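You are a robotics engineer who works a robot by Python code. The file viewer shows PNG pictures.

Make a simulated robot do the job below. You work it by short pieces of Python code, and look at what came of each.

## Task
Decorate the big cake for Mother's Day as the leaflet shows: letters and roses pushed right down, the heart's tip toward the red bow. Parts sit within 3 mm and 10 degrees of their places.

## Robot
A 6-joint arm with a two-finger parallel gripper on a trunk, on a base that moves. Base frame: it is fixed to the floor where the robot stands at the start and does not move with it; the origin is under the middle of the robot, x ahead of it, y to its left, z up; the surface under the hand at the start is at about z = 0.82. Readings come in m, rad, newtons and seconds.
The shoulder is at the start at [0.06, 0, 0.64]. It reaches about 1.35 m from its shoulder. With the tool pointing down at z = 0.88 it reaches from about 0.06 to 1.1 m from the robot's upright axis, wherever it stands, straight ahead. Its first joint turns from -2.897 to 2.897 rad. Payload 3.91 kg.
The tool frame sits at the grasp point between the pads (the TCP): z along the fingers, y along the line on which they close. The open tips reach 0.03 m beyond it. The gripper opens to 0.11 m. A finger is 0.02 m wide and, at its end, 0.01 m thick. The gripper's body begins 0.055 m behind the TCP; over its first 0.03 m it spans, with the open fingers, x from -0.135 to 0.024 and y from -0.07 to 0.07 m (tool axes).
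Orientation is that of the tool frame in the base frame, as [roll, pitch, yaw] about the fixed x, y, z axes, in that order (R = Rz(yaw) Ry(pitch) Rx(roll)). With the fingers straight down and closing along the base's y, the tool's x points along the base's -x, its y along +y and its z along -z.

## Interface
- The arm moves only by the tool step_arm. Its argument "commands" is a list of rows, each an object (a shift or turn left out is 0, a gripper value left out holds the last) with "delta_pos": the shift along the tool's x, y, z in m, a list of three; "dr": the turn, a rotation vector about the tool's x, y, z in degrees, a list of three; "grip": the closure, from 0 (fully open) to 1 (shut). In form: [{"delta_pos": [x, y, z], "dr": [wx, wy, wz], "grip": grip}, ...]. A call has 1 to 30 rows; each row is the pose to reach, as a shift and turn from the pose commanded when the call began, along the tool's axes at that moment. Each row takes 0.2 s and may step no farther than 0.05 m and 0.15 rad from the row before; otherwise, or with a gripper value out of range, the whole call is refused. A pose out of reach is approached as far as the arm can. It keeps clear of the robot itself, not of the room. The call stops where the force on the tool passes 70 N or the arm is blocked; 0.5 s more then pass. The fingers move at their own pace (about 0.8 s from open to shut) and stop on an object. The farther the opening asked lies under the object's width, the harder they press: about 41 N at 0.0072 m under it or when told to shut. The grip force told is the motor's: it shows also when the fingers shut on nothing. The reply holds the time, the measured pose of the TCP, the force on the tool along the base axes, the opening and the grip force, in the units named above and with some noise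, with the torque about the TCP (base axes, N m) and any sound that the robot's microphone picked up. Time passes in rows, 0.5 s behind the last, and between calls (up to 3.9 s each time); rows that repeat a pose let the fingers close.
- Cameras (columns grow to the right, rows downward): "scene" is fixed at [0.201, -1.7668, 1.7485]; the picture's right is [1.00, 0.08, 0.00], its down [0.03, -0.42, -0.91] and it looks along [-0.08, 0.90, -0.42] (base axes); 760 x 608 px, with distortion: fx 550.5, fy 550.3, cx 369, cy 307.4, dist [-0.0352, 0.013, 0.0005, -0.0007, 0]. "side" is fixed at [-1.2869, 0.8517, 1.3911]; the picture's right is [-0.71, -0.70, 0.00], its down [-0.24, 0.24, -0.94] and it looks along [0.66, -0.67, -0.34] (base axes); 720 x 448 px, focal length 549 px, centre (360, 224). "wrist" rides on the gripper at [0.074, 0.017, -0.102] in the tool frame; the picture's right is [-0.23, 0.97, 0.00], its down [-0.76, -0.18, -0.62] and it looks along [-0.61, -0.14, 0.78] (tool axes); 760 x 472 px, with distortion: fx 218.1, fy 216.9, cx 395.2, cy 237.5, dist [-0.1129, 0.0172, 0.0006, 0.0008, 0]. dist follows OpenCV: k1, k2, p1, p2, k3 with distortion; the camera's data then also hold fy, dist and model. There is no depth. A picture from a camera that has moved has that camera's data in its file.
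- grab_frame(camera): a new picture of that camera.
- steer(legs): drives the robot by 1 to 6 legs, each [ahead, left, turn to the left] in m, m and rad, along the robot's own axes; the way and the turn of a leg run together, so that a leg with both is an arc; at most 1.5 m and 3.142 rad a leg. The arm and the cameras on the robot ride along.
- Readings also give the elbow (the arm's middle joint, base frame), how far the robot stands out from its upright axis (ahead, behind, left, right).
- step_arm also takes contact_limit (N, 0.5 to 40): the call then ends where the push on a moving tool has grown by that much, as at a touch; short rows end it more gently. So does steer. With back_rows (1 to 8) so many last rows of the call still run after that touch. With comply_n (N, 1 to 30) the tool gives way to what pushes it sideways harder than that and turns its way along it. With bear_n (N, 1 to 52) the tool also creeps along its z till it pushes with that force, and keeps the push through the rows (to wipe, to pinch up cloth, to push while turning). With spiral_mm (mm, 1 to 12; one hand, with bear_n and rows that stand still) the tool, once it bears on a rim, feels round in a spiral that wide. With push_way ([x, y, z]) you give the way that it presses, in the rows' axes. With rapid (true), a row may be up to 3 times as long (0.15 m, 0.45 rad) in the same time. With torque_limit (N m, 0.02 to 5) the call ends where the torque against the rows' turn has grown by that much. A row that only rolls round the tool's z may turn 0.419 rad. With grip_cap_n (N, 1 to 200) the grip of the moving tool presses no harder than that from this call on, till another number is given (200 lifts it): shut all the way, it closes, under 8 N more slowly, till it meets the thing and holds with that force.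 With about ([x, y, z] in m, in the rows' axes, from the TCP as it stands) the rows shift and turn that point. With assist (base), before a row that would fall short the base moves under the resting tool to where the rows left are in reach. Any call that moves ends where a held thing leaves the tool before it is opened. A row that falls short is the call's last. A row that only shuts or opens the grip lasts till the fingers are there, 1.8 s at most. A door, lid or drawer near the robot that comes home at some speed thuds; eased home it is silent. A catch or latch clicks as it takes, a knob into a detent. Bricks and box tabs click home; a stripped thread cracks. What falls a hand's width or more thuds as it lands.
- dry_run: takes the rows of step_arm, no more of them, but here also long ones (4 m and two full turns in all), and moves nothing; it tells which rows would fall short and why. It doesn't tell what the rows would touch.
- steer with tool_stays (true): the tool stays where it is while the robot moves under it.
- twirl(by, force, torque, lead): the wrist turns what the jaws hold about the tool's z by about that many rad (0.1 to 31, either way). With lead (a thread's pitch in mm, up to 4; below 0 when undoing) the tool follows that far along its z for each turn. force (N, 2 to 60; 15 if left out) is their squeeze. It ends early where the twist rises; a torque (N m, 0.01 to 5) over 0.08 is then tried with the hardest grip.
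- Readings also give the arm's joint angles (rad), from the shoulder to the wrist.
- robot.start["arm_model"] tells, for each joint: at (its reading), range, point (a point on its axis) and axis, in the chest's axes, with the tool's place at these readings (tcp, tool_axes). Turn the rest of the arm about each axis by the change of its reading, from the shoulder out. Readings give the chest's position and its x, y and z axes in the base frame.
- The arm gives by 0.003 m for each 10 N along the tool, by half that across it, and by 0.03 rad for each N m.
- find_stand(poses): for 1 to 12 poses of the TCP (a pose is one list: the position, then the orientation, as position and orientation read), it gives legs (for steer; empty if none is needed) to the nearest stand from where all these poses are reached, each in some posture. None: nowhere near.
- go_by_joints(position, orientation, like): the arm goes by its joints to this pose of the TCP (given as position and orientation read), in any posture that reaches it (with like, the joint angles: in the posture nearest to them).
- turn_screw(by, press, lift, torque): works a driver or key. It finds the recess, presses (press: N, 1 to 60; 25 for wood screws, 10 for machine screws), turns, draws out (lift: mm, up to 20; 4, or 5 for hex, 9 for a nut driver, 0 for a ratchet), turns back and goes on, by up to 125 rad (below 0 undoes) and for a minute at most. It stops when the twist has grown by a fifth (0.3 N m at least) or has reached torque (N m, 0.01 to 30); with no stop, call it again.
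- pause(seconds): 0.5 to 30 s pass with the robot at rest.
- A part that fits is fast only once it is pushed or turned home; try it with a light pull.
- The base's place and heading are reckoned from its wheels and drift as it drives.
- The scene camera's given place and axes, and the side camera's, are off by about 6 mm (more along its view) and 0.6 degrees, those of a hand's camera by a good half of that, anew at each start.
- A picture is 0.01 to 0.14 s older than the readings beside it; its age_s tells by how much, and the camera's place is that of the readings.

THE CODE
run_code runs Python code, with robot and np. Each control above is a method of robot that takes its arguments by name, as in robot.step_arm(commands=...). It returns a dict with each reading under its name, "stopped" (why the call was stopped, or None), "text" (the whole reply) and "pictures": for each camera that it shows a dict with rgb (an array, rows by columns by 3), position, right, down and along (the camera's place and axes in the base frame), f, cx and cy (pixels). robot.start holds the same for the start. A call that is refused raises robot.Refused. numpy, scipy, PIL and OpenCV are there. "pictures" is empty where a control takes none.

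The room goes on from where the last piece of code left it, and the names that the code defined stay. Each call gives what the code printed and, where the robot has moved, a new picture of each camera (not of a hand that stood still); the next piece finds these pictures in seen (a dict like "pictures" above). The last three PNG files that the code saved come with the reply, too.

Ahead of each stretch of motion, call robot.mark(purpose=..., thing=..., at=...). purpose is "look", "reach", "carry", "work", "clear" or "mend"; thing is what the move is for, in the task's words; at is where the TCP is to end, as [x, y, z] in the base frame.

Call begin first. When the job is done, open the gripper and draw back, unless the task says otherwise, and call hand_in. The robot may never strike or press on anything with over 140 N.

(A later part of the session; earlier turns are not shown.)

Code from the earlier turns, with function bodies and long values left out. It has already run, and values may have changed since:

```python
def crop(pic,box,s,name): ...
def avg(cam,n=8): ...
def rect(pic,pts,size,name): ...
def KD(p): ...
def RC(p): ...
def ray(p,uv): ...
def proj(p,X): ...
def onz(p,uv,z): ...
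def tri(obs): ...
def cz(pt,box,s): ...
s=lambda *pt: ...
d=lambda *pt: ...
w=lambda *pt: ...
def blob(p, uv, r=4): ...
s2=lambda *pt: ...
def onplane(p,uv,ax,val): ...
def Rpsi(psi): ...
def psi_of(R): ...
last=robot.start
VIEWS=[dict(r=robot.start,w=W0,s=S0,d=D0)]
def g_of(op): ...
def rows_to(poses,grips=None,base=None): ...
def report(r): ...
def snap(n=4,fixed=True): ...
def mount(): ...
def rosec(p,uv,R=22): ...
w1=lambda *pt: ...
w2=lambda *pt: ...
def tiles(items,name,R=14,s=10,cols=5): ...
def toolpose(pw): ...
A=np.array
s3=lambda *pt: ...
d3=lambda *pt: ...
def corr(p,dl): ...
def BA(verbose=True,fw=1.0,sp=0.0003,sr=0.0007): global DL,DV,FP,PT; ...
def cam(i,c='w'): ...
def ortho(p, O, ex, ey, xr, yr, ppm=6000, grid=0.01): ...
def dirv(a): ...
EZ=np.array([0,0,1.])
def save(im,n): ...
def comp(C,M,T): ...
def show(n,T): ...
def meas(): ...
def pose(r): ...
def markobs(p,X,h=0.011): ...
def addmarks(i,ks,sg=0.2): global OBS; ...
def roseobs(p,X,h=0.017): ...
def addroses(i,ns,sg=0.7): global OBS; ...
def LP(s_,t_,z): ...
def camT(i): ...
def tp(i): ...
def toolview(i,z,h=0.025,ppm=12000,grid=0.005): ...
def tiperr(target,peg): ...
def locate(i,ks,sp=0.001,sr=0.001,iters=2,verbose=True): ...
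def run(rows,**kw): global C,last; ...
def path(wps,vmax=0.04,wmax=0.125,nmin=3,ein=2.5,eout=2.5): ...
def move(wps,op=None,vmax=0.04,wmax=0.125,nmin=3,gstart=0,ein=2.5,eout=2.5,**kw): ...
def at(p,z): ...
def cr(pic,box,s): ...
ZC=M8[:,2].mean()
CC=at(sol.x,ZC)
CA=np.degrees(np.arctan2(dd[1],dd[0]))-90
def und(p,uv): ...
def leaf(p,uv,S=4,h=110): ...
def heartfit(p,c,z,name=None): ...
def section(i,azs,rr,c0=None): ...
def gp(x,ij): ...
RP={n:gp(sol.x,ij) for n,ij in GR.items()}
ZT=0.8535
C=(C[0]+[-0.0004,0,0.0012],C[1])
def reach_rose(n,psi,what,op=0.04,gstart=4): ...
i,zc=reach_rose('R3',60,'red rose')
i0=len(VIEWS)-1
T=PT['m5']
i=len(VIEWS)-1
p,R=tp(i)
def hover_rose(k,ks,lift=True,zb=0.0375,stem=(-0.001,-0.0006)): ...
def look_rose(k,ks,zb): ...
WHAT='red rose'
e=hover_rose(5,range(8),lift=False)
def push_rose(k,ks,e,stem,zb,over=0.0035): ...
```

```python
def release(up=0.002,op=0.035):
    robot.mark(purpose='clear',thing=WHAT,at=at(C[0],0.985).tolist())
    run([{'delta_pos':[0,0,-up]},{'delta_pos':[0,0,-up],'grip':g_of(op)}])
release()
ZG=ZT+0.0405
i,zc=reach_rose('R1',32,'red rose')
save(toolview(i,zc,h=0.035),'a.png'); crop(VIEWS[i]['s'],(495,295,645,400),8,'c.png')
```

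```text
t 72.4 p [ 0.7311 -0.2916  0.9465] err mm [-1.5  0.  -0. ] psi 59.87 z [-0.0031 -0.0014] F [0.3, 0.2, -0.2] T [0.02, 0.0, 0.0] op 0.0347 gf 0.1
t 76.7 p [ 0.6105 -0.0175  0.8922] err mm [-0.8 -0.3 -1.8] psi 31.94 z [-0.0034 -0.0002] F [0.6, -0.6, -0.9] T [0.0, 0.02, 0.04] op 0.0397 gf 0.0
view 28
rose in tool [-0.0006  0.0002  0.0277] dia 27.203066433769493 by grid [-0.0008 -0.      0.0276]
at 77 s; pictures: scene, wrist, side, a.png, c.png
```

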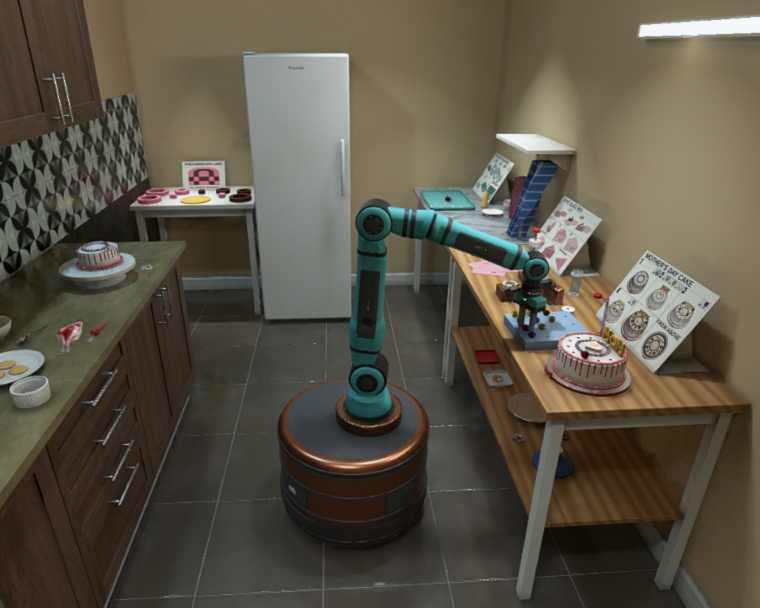

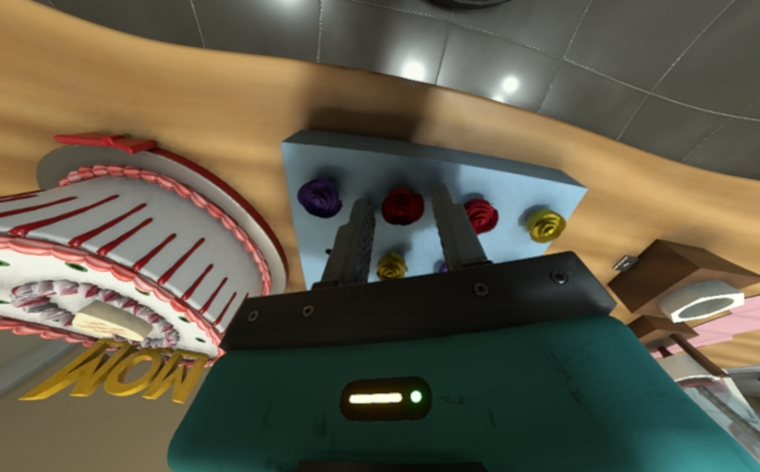

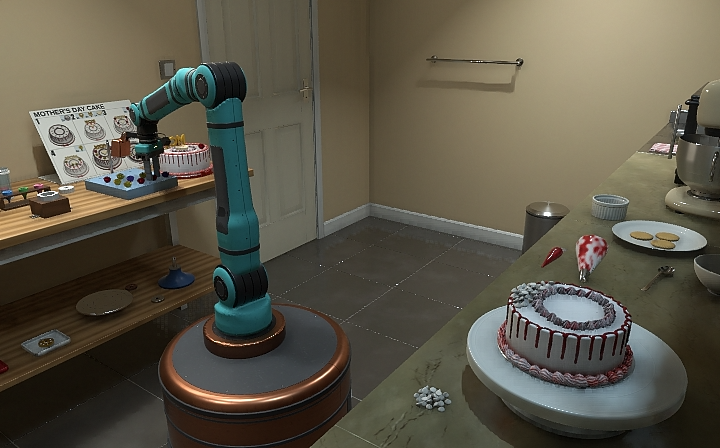

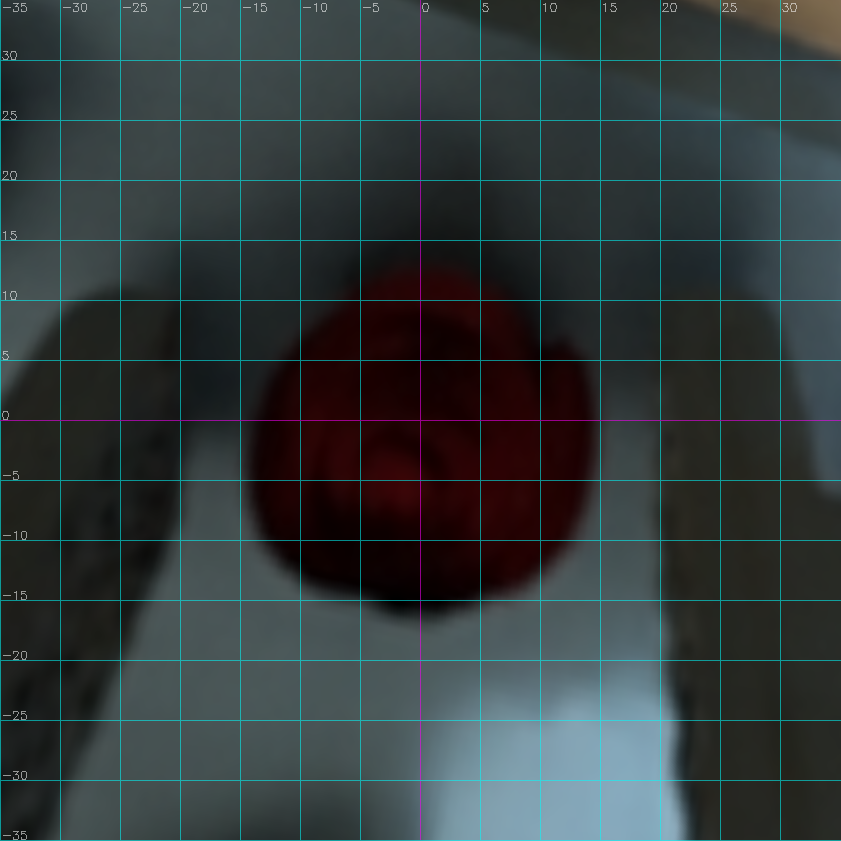

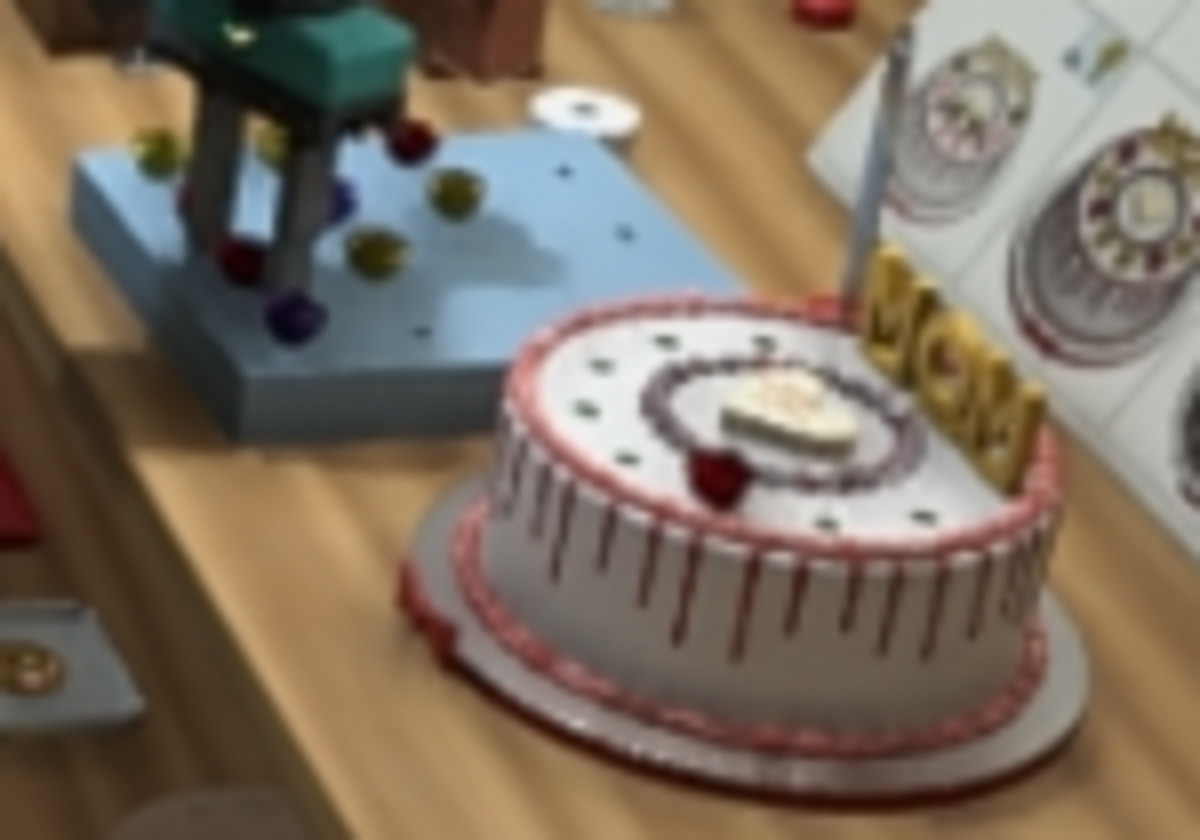

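```python
def hover_rose(k,ks,zb,stem=(-0.001,-0.0006)):
    T=PT['m%d'%k]; R=C[1]; Tc=T-R@A([stem[0],stem[1],0]); p0=C[0]
    robot.mark(purpose='carry',thing=WHAT,at=at(T,ZC+zb).tolist())
    zt=ZC+zb+0.026; d_=(Tc-p0)[:2]; L=np.linalg.norm(d_)
    wps=[(at(p0,p0[2]+0.045),R),(at(p0[:2]+d_*0.45,zt+0.030),R),(at(Tc[:2]-d_/L*0.008,zt+0.031),R),(at(Tc,zt+0.015),R)]
    move(wps,ein=5,eout=6)
    return look_rose(k,ks,zb)
def push_rose(k,ks,e,stem,zb,over=0.0035):
    T=PT['m%d'%k]
    robot.mark(purpose='work',thing=WHAT,at=at(T,ZC+zb).tolist())
    sh=(e[:2]-A(stem))*0.9; dz=e[2]-zb
    n=int(np.ceil((dz-0.005)/0.0048)); zs=list(np.linspace(0,dz-0.005,n+1)[1:])+[dz-0.002,dz+0.001,dz+over]
    i0=len(VIEWS)-1
    run([{'delta_pos':[sh[0],sh[1],z]} for z in zs],contact_limit=8)
    v=snap(); i=len(VIEWS)-1
    try: p,R=locate(-1,ks,sp=0.002)
    except Exception: p,R=tp(i); print('by readings')
    e2=R.T@(T-p); print(p,'hole in tool',e2)
    save(np.hstack([toolview(i0,zb-0.0117,0.025),toolview(i,zb-0.0117,0.025)]),'a.png')
    save(np.hstack([cr(v['s'],(545,310,640,385),8),cr(v['d'],(145,115,225,190),8)]),'b.png')
    return e2
def grip_rose(dp=None):
    rows=[{'grip':1.0}] if dp is None else [{'delta_pos':dp},{'delta_pos':dp,'grip':1.0}]
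    z0=tp(len(VIEWS)-1)[0][2]-(dp[2] if dp else 0)
    run(rows,grip_cap_n=12)
    assert 0.022<last['opening']<0.031
    zb=(z0+meas()[0][2]+0.5*last['position'][2])/2.5-ZT; print('zb',zb); return zb
zb=grip_rose([0,0.0003,-0.001])
e=hover_rose(7,[0,1,2,3,4,6,7],zb)
```

```text
t 78.0 p [ 0.6106 -0.0182  0.8935] err mm [-0.5 -1.2 -1.5] psi 32.05 z [0.0004 0.0004] F [0.0, 0.3, -0.1] T [0.0, -0.03, -0.03] op 0.0273 gf 9.6
zb 0.04011581621874105
t 82.4 p [ 0.8087 -0.2947  0.9899] err mm [ 0.6 -0.9 -0.5] psi 31.87 z [ 0.     -0.0006] F [-0.8, -0.2, 0.2] T [-0.01, 0.04, -0.05] op 0.0273 gf 9.8
view 29
located on [0, 1, 2, 3, 4, 6] max px 0.60 [ 0.0011 -0.0001  0.0009 -0.0003  0.0009 -0.0027]
[ 0.8085 -0.2935  0.9891] hole in tool [-0.0006 -0.0005  0.0799]
at 82 s; pictures: scene, wrist, side, a.png
```

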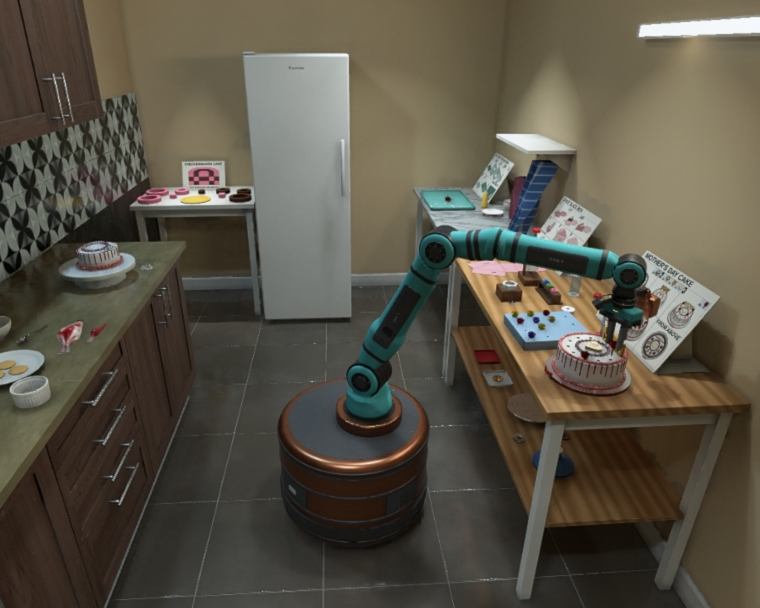

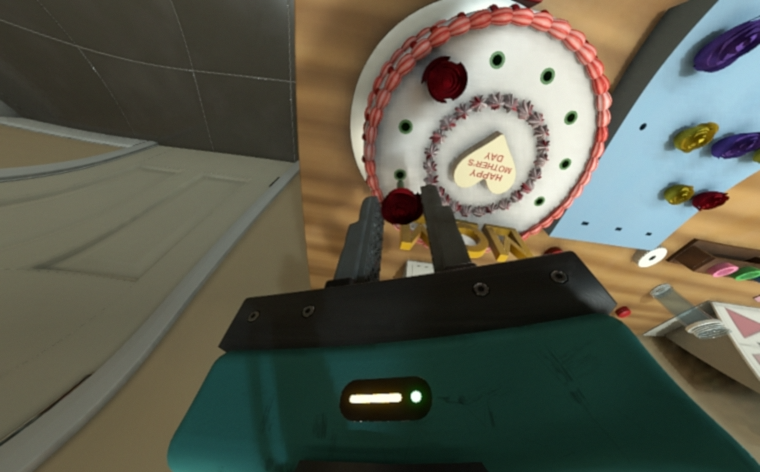

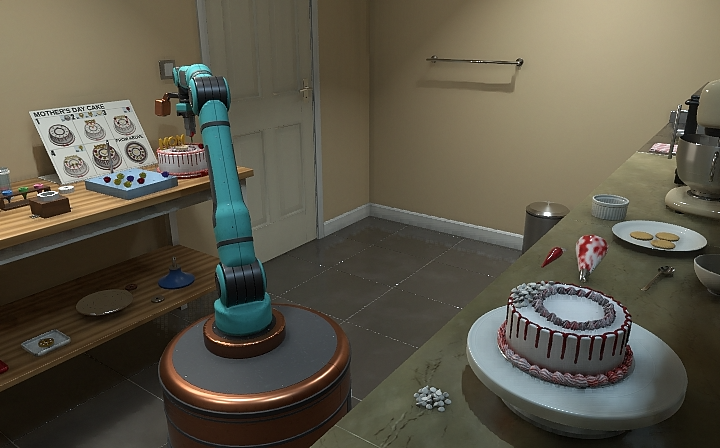

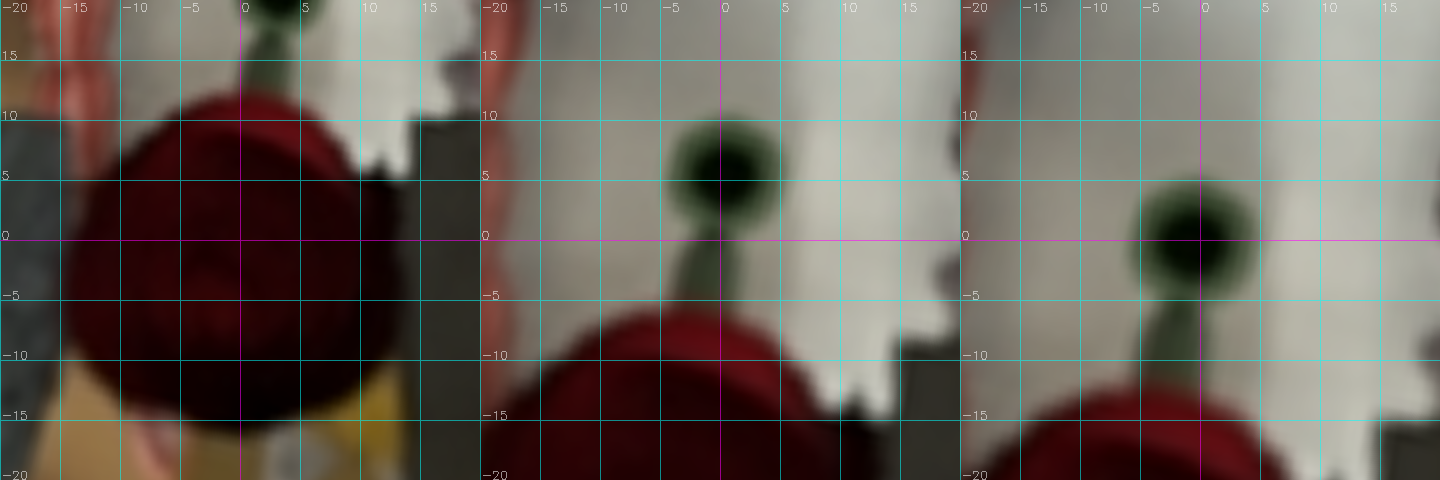

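```python
save(ortho(cam(29),CC+[0,0,0.0102],dirv(CA-90),dirv(CA),(-0.055,0.055),(-0.055,0.055),8000,0.01),'c.png')
e2=push_rose(7,[1,2,3,4,6],A([-0.0003,-0.0006,e[2]]),(-0.0005,-0.0007),zb)
```

```text
t 85.1 p [ 0.8078 -0.2942  0.9464] err mm [-0.1 -0.4 -0.8] psi 31.95 z [ 0.0007 -0.0033] F [0.9, -3.0, 3.9] T [-0.08, -0.08, -0.01] op 0.0273 gf 9.8
view 30
located on [1, 2, 3, 4, 6] max px 0.46 [ 0.0014  0.0023 -0.002  -0.     -0.     -0.0005]
[ 0.8076 -0.293   0.949 ] hole in tool [-0.0011 -0.0014  0.0397]
at 85 s; pictures: scene, wrist, side, c.png, a.png, b.png
```

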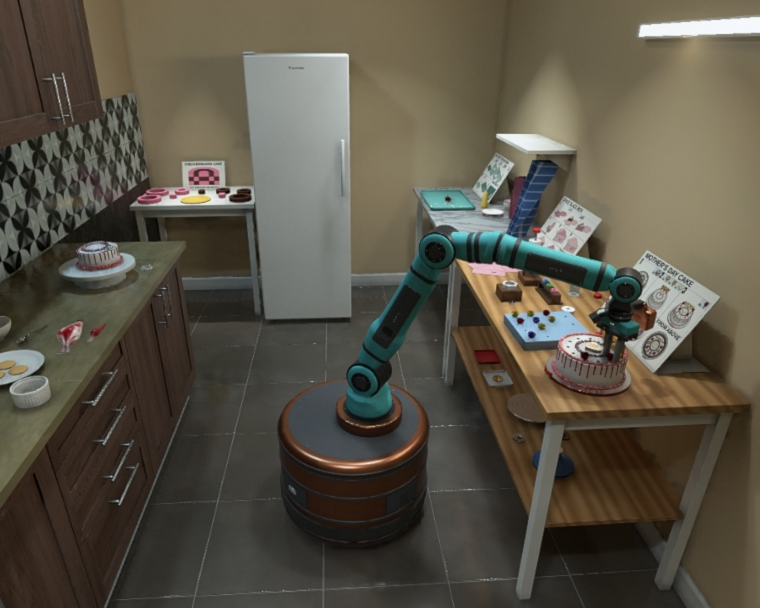

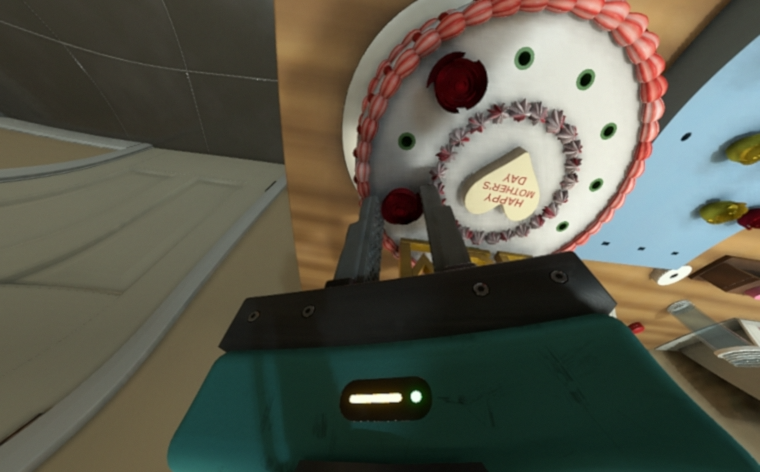

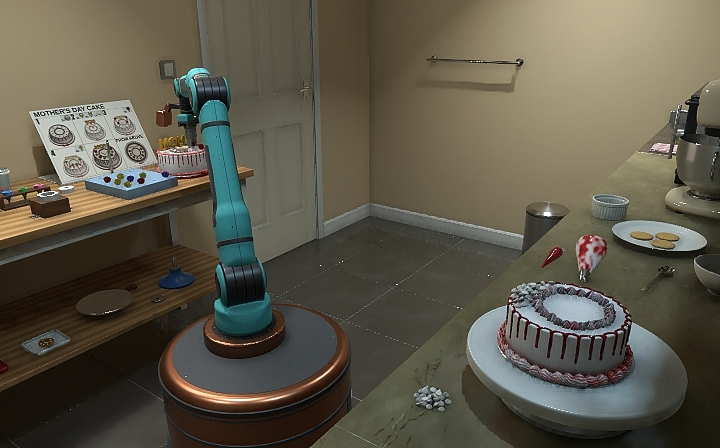

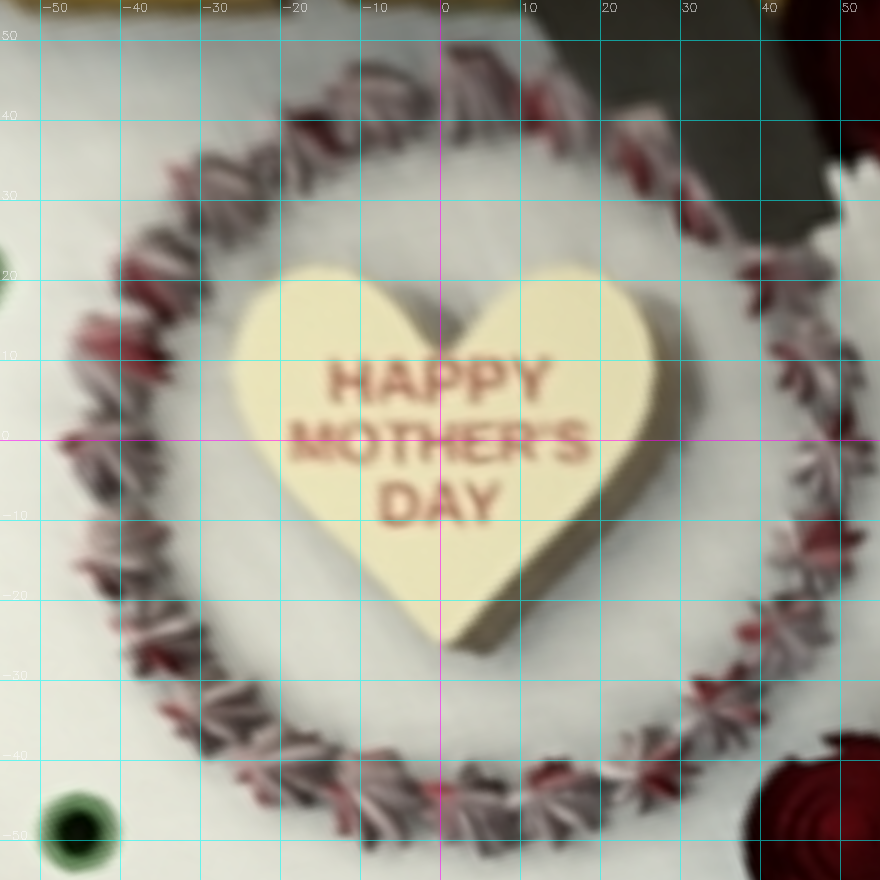

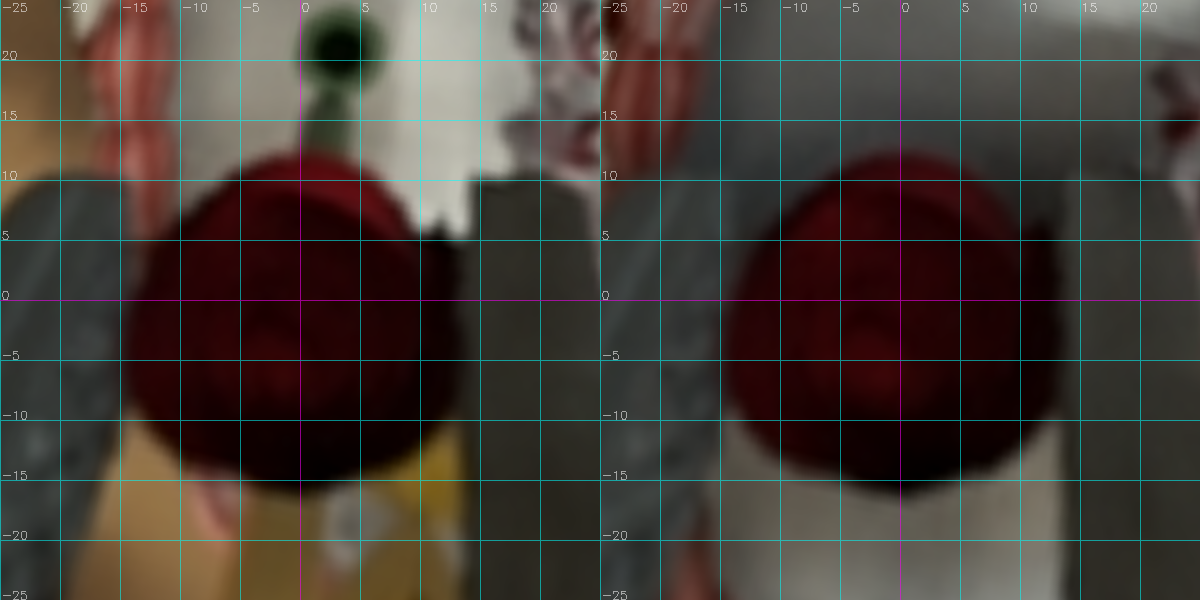

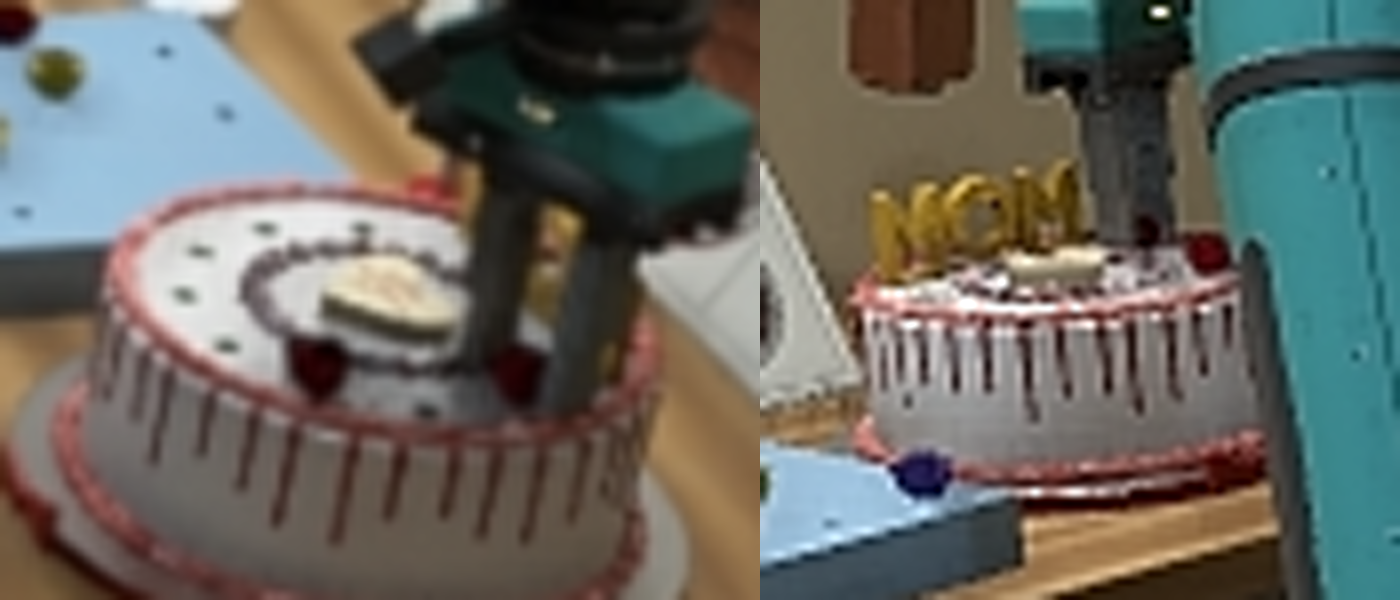

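```python
release(0.003)
i,zc=reach_rose('R4',38,'red rose')
save(toolview(i,zc,h=0.035),'a.png'); crop(VIEWS[i]['s'],(495,295,645,400),8,'c.png')
```

```text
t 85.7 p [ 0.8073 -0.2927  0.9484] err mm [-0.6  1.1 -1.8] psi 32.05 z [0.0014 0.0045] F [1.0, 0.3, -0.2] T [0.02, -0.03, 0.02] op 0.0357 gf 0.1
t 90.4 p [0.7069 0.111  0.8939] err mm [-0.6  0.2 -0.1] psi 37.77 z [-0.002   0.0064] F [-0.7, 0.5, -0.2] T [-0.04, -0.02, 0.0] op 0.0405 gf 0.0
view 31
rose in tool [-0.0016 -0.0012  0.0287] dia 26.09265508454029 by grid [-0.     -0.0007  0.0287]
at 90 s; pictures: scene, wrist, side, a.png, c.png
```

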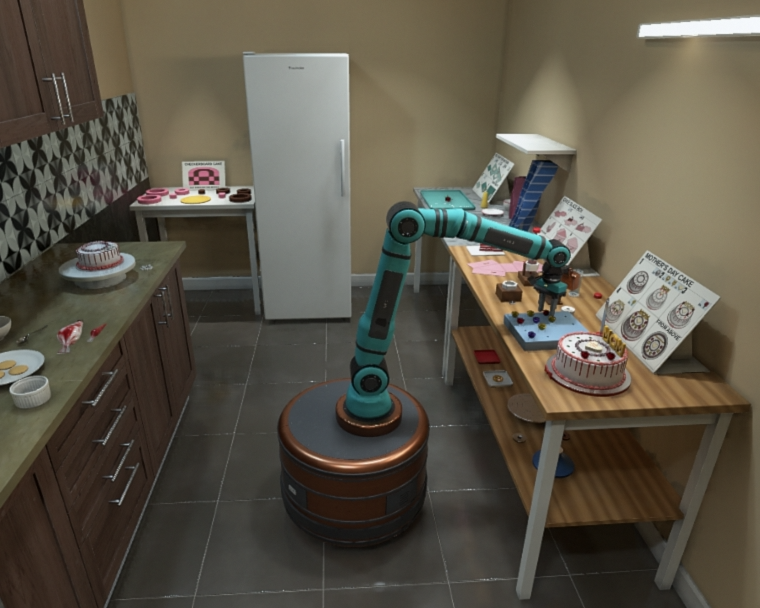

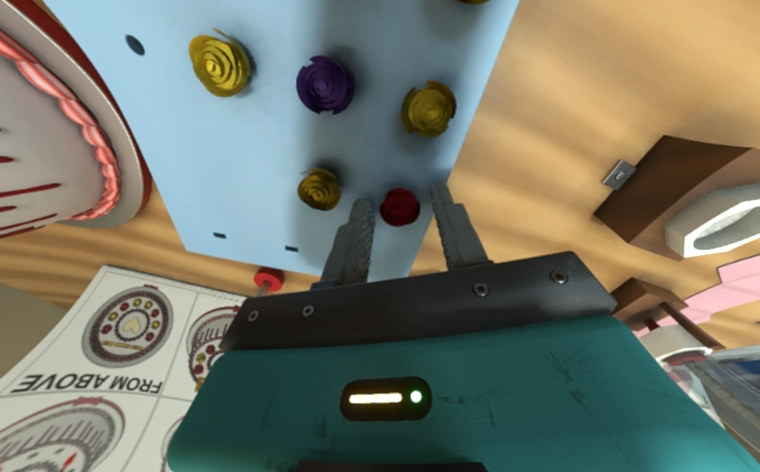

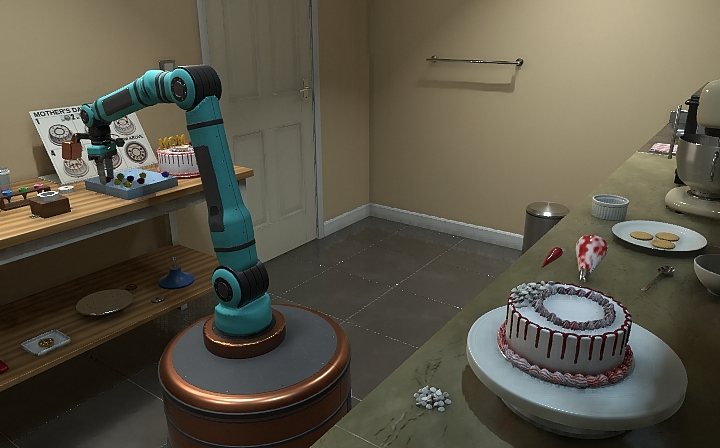

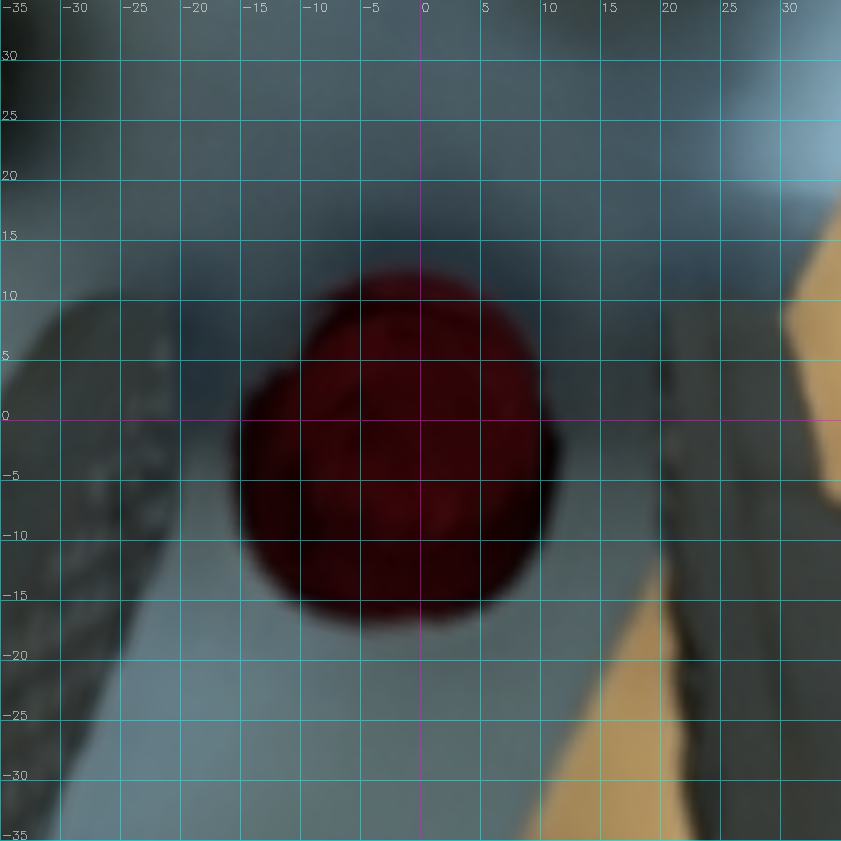

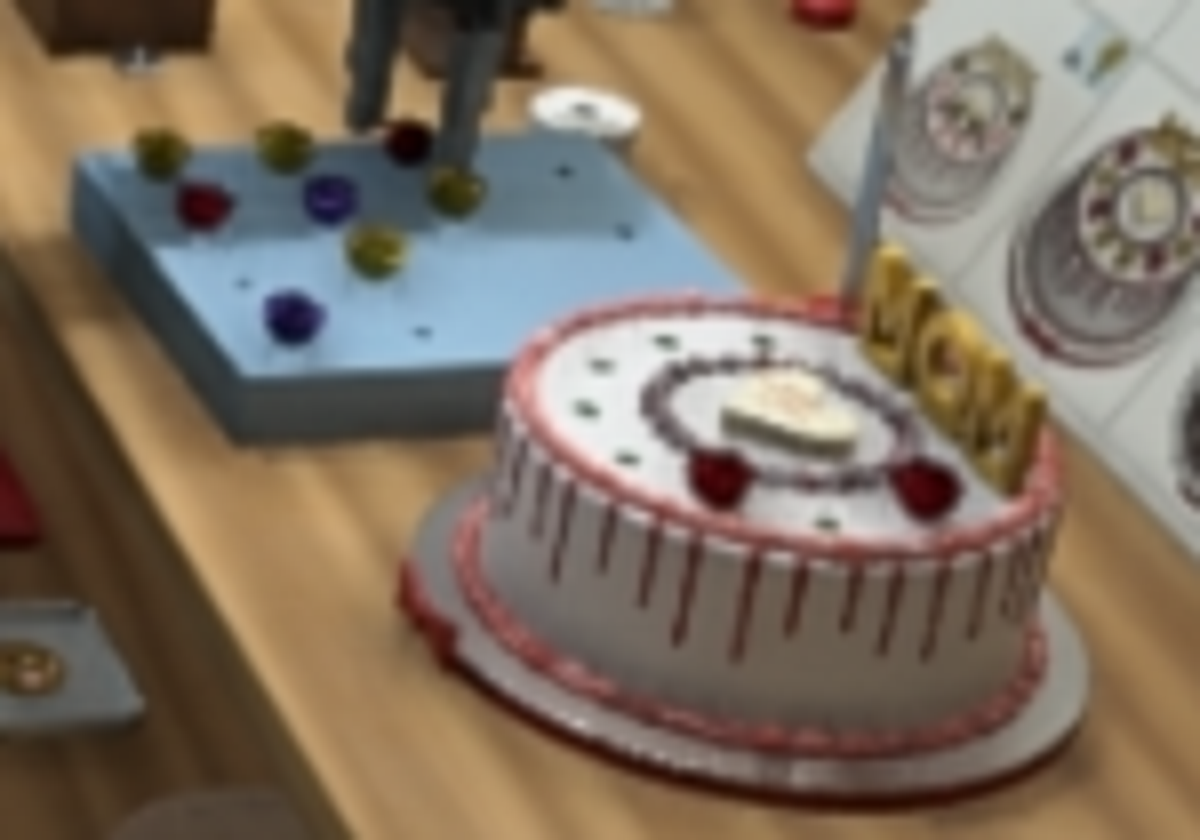

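```python
zb=grip_rose([-0.0003,-0.001,0])
e=hover_rose(0,[0,1,2,3,4,6],zb)
```

```text
t 91.6 p [0.7074 0.1109 0.8939] err mm [-1.   0.6 -0.1] psi 37.78 z [-0.0059  0.0026] F [0.3, 0.4, 0.8] T [-0.02, 0.0, -0.06] op 0.0276 gf 8.5
zb 0.040396837741552005
t 95.6 p [ 0.7857 -0.1612  0.9902] err mm [-0.2 -1.2 -0.5] psi 37.80 z [-0.0043  0.0041] F [0.0, -0.2, 0.5] T [0.02, -0.01, -0.03] op 0.0276 gf 8.5
view 32
located on [1, 2, 3, 6] max px 0.30 [ 0.0005 -0.0007  0.0008 -0.      0.0006  0.0002]
[ 0.7855 -0.1605  0.9896] hole in tool [-0.0018 -0.0009  0.0803]
at 96 s; pictures: scene, wrist, side, a.png
```

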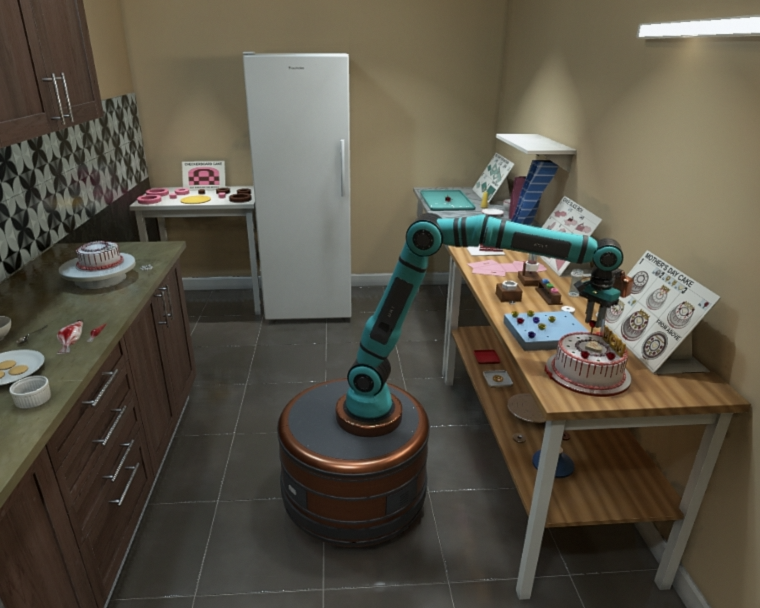

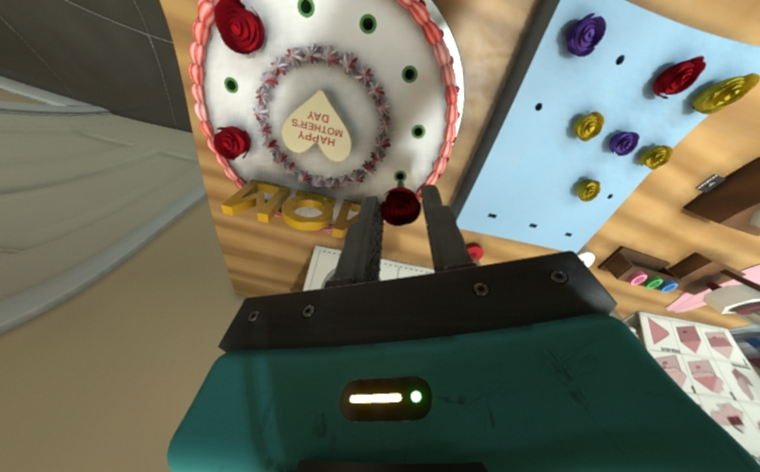

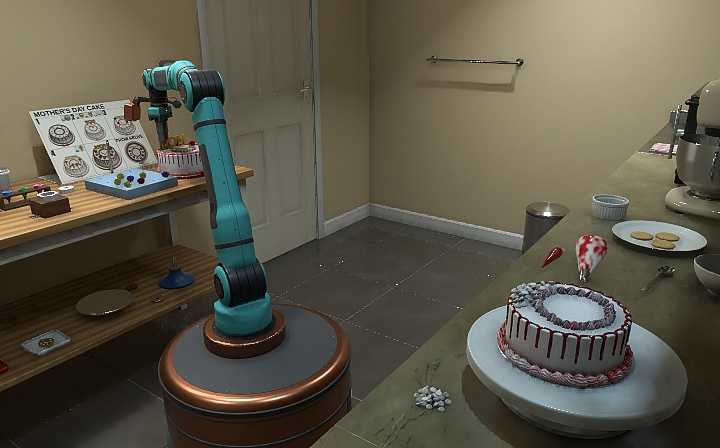

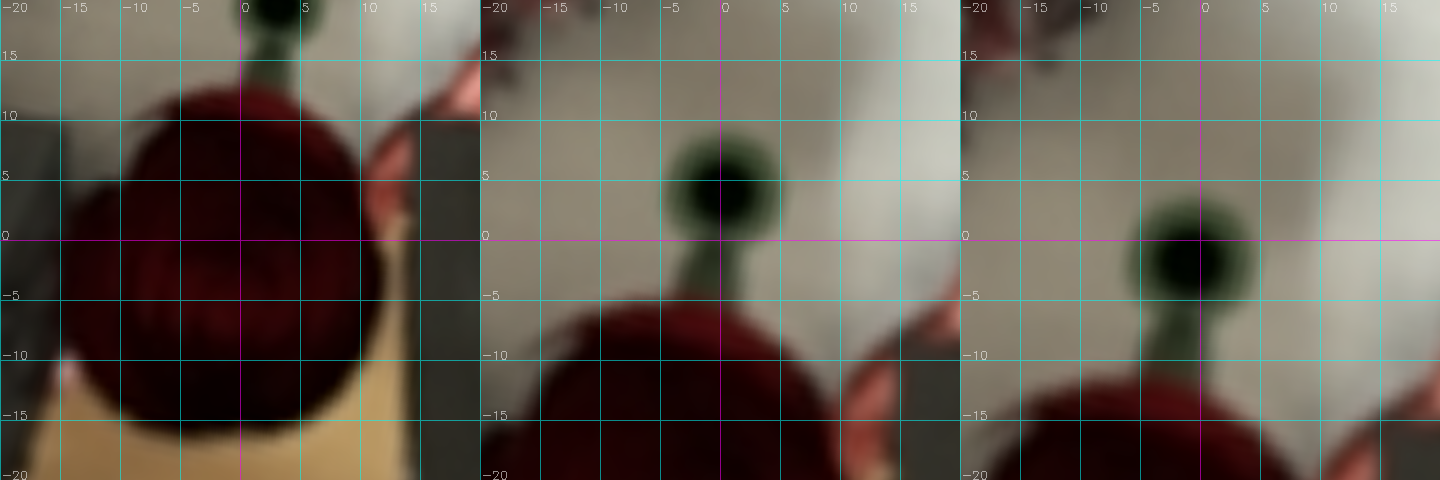

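```python
e2=push_rose(0,[1,2,3,6],A([-0.0016,-0.0009,e[2]]),(-0.0006,-0.0006),zb)
```

```text
t 98.1 p [ 0.7858 -0.1599  0.9479] err mm [-1.  -0.3  0.6] psi 37.78 z [-0.0045  0.0039] F [0.0, -0.7, 2.3] T [0.03, -0.01, 0.02] op 0.0276 gf 8.3
view 33
located on [2, 6] max px 0.02 [ 0.0003  0.0011 -0.0002 -0.      0.0001 -0.0002]
[ 0.7858 -0.1595  0.9493] hole in tool [-0.0009 -0.0013  0.04  ]
at 98 s; pictures: scene, wrist, side, a.png, b.png
```

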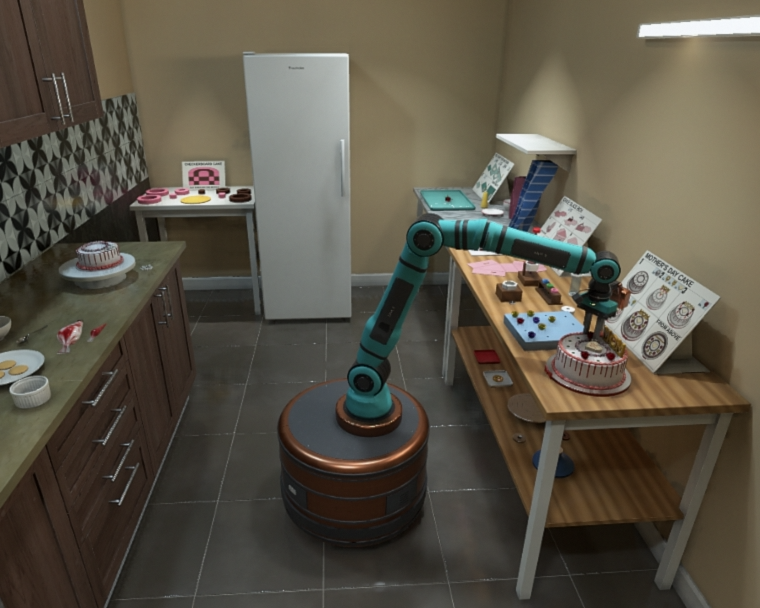

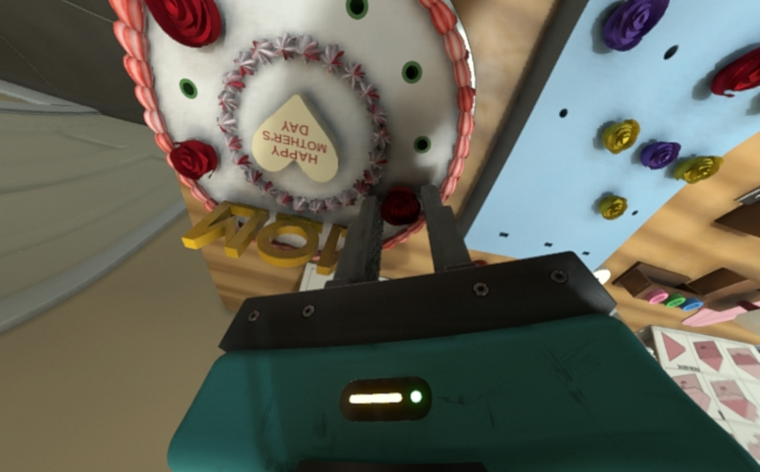

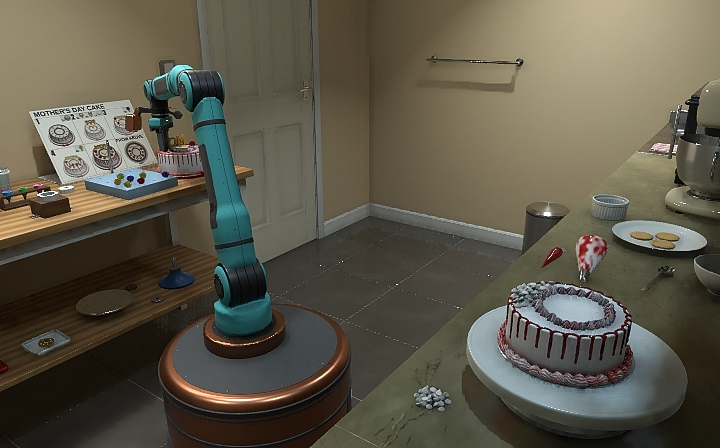

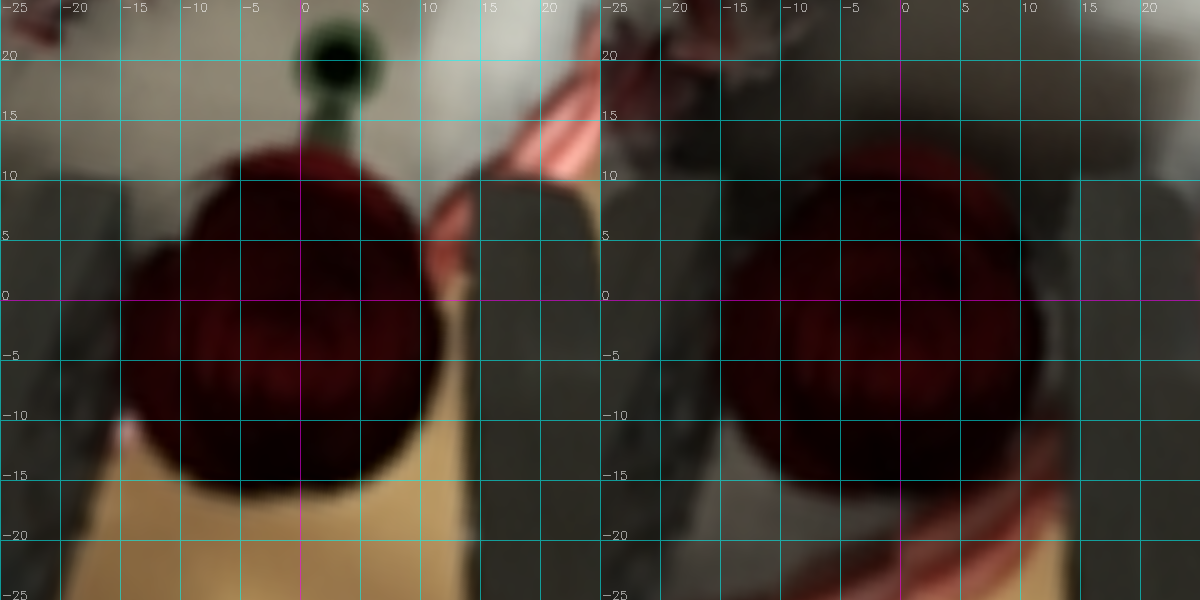

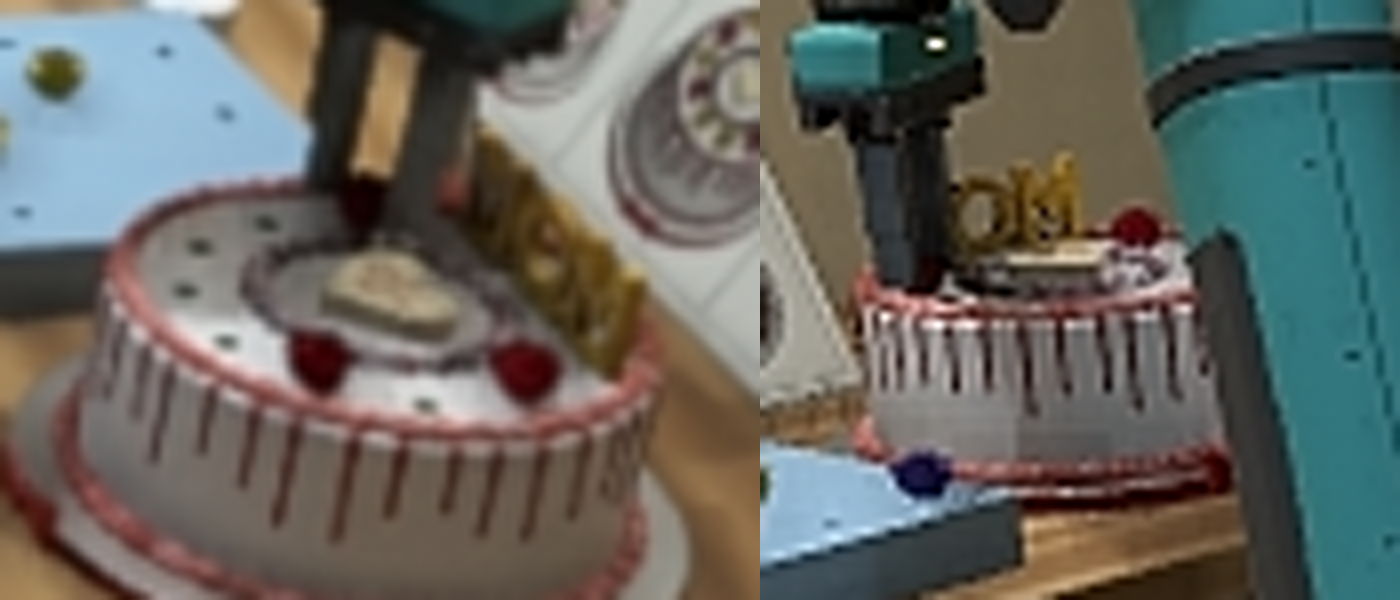

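```python
release(0.0025)
i,zc=reach_rose('R2',52,'red rose')
save(toolview(i,zc,h=0.035),'a.png'); crop(VIEWS[i]['s'],(495,295,645,400),8,'c.png')
```

```text
t 99.0 p [ 0.7868 -0.1593  0.9482] err mm [-0.   0.3 -1.6] psi 37.87 z [0.0023 0.008 ] F [0.8, 1.5, -0.8] T [0.08, -0.02, 0.06] op 0.0347 gf 0.1
t 103.1 p [0.6007 0.035  0.8934] err mm [-0.2 -0.2 -0.6] psi 52.20 z [-0.0001  0.0029] F [-0.1, 0.1, 0.1] T [0.01, 0.03, 0.0] op 0.04 gf 0.0
view 34
rose in tool [ 0.0007 -0.0008  0.0283] dia 26.88196116375978 by grid [-0.0004 -0.0004  0.0283]
at 103 s; pictures: scene, wrist, side, a.png, c.png
```

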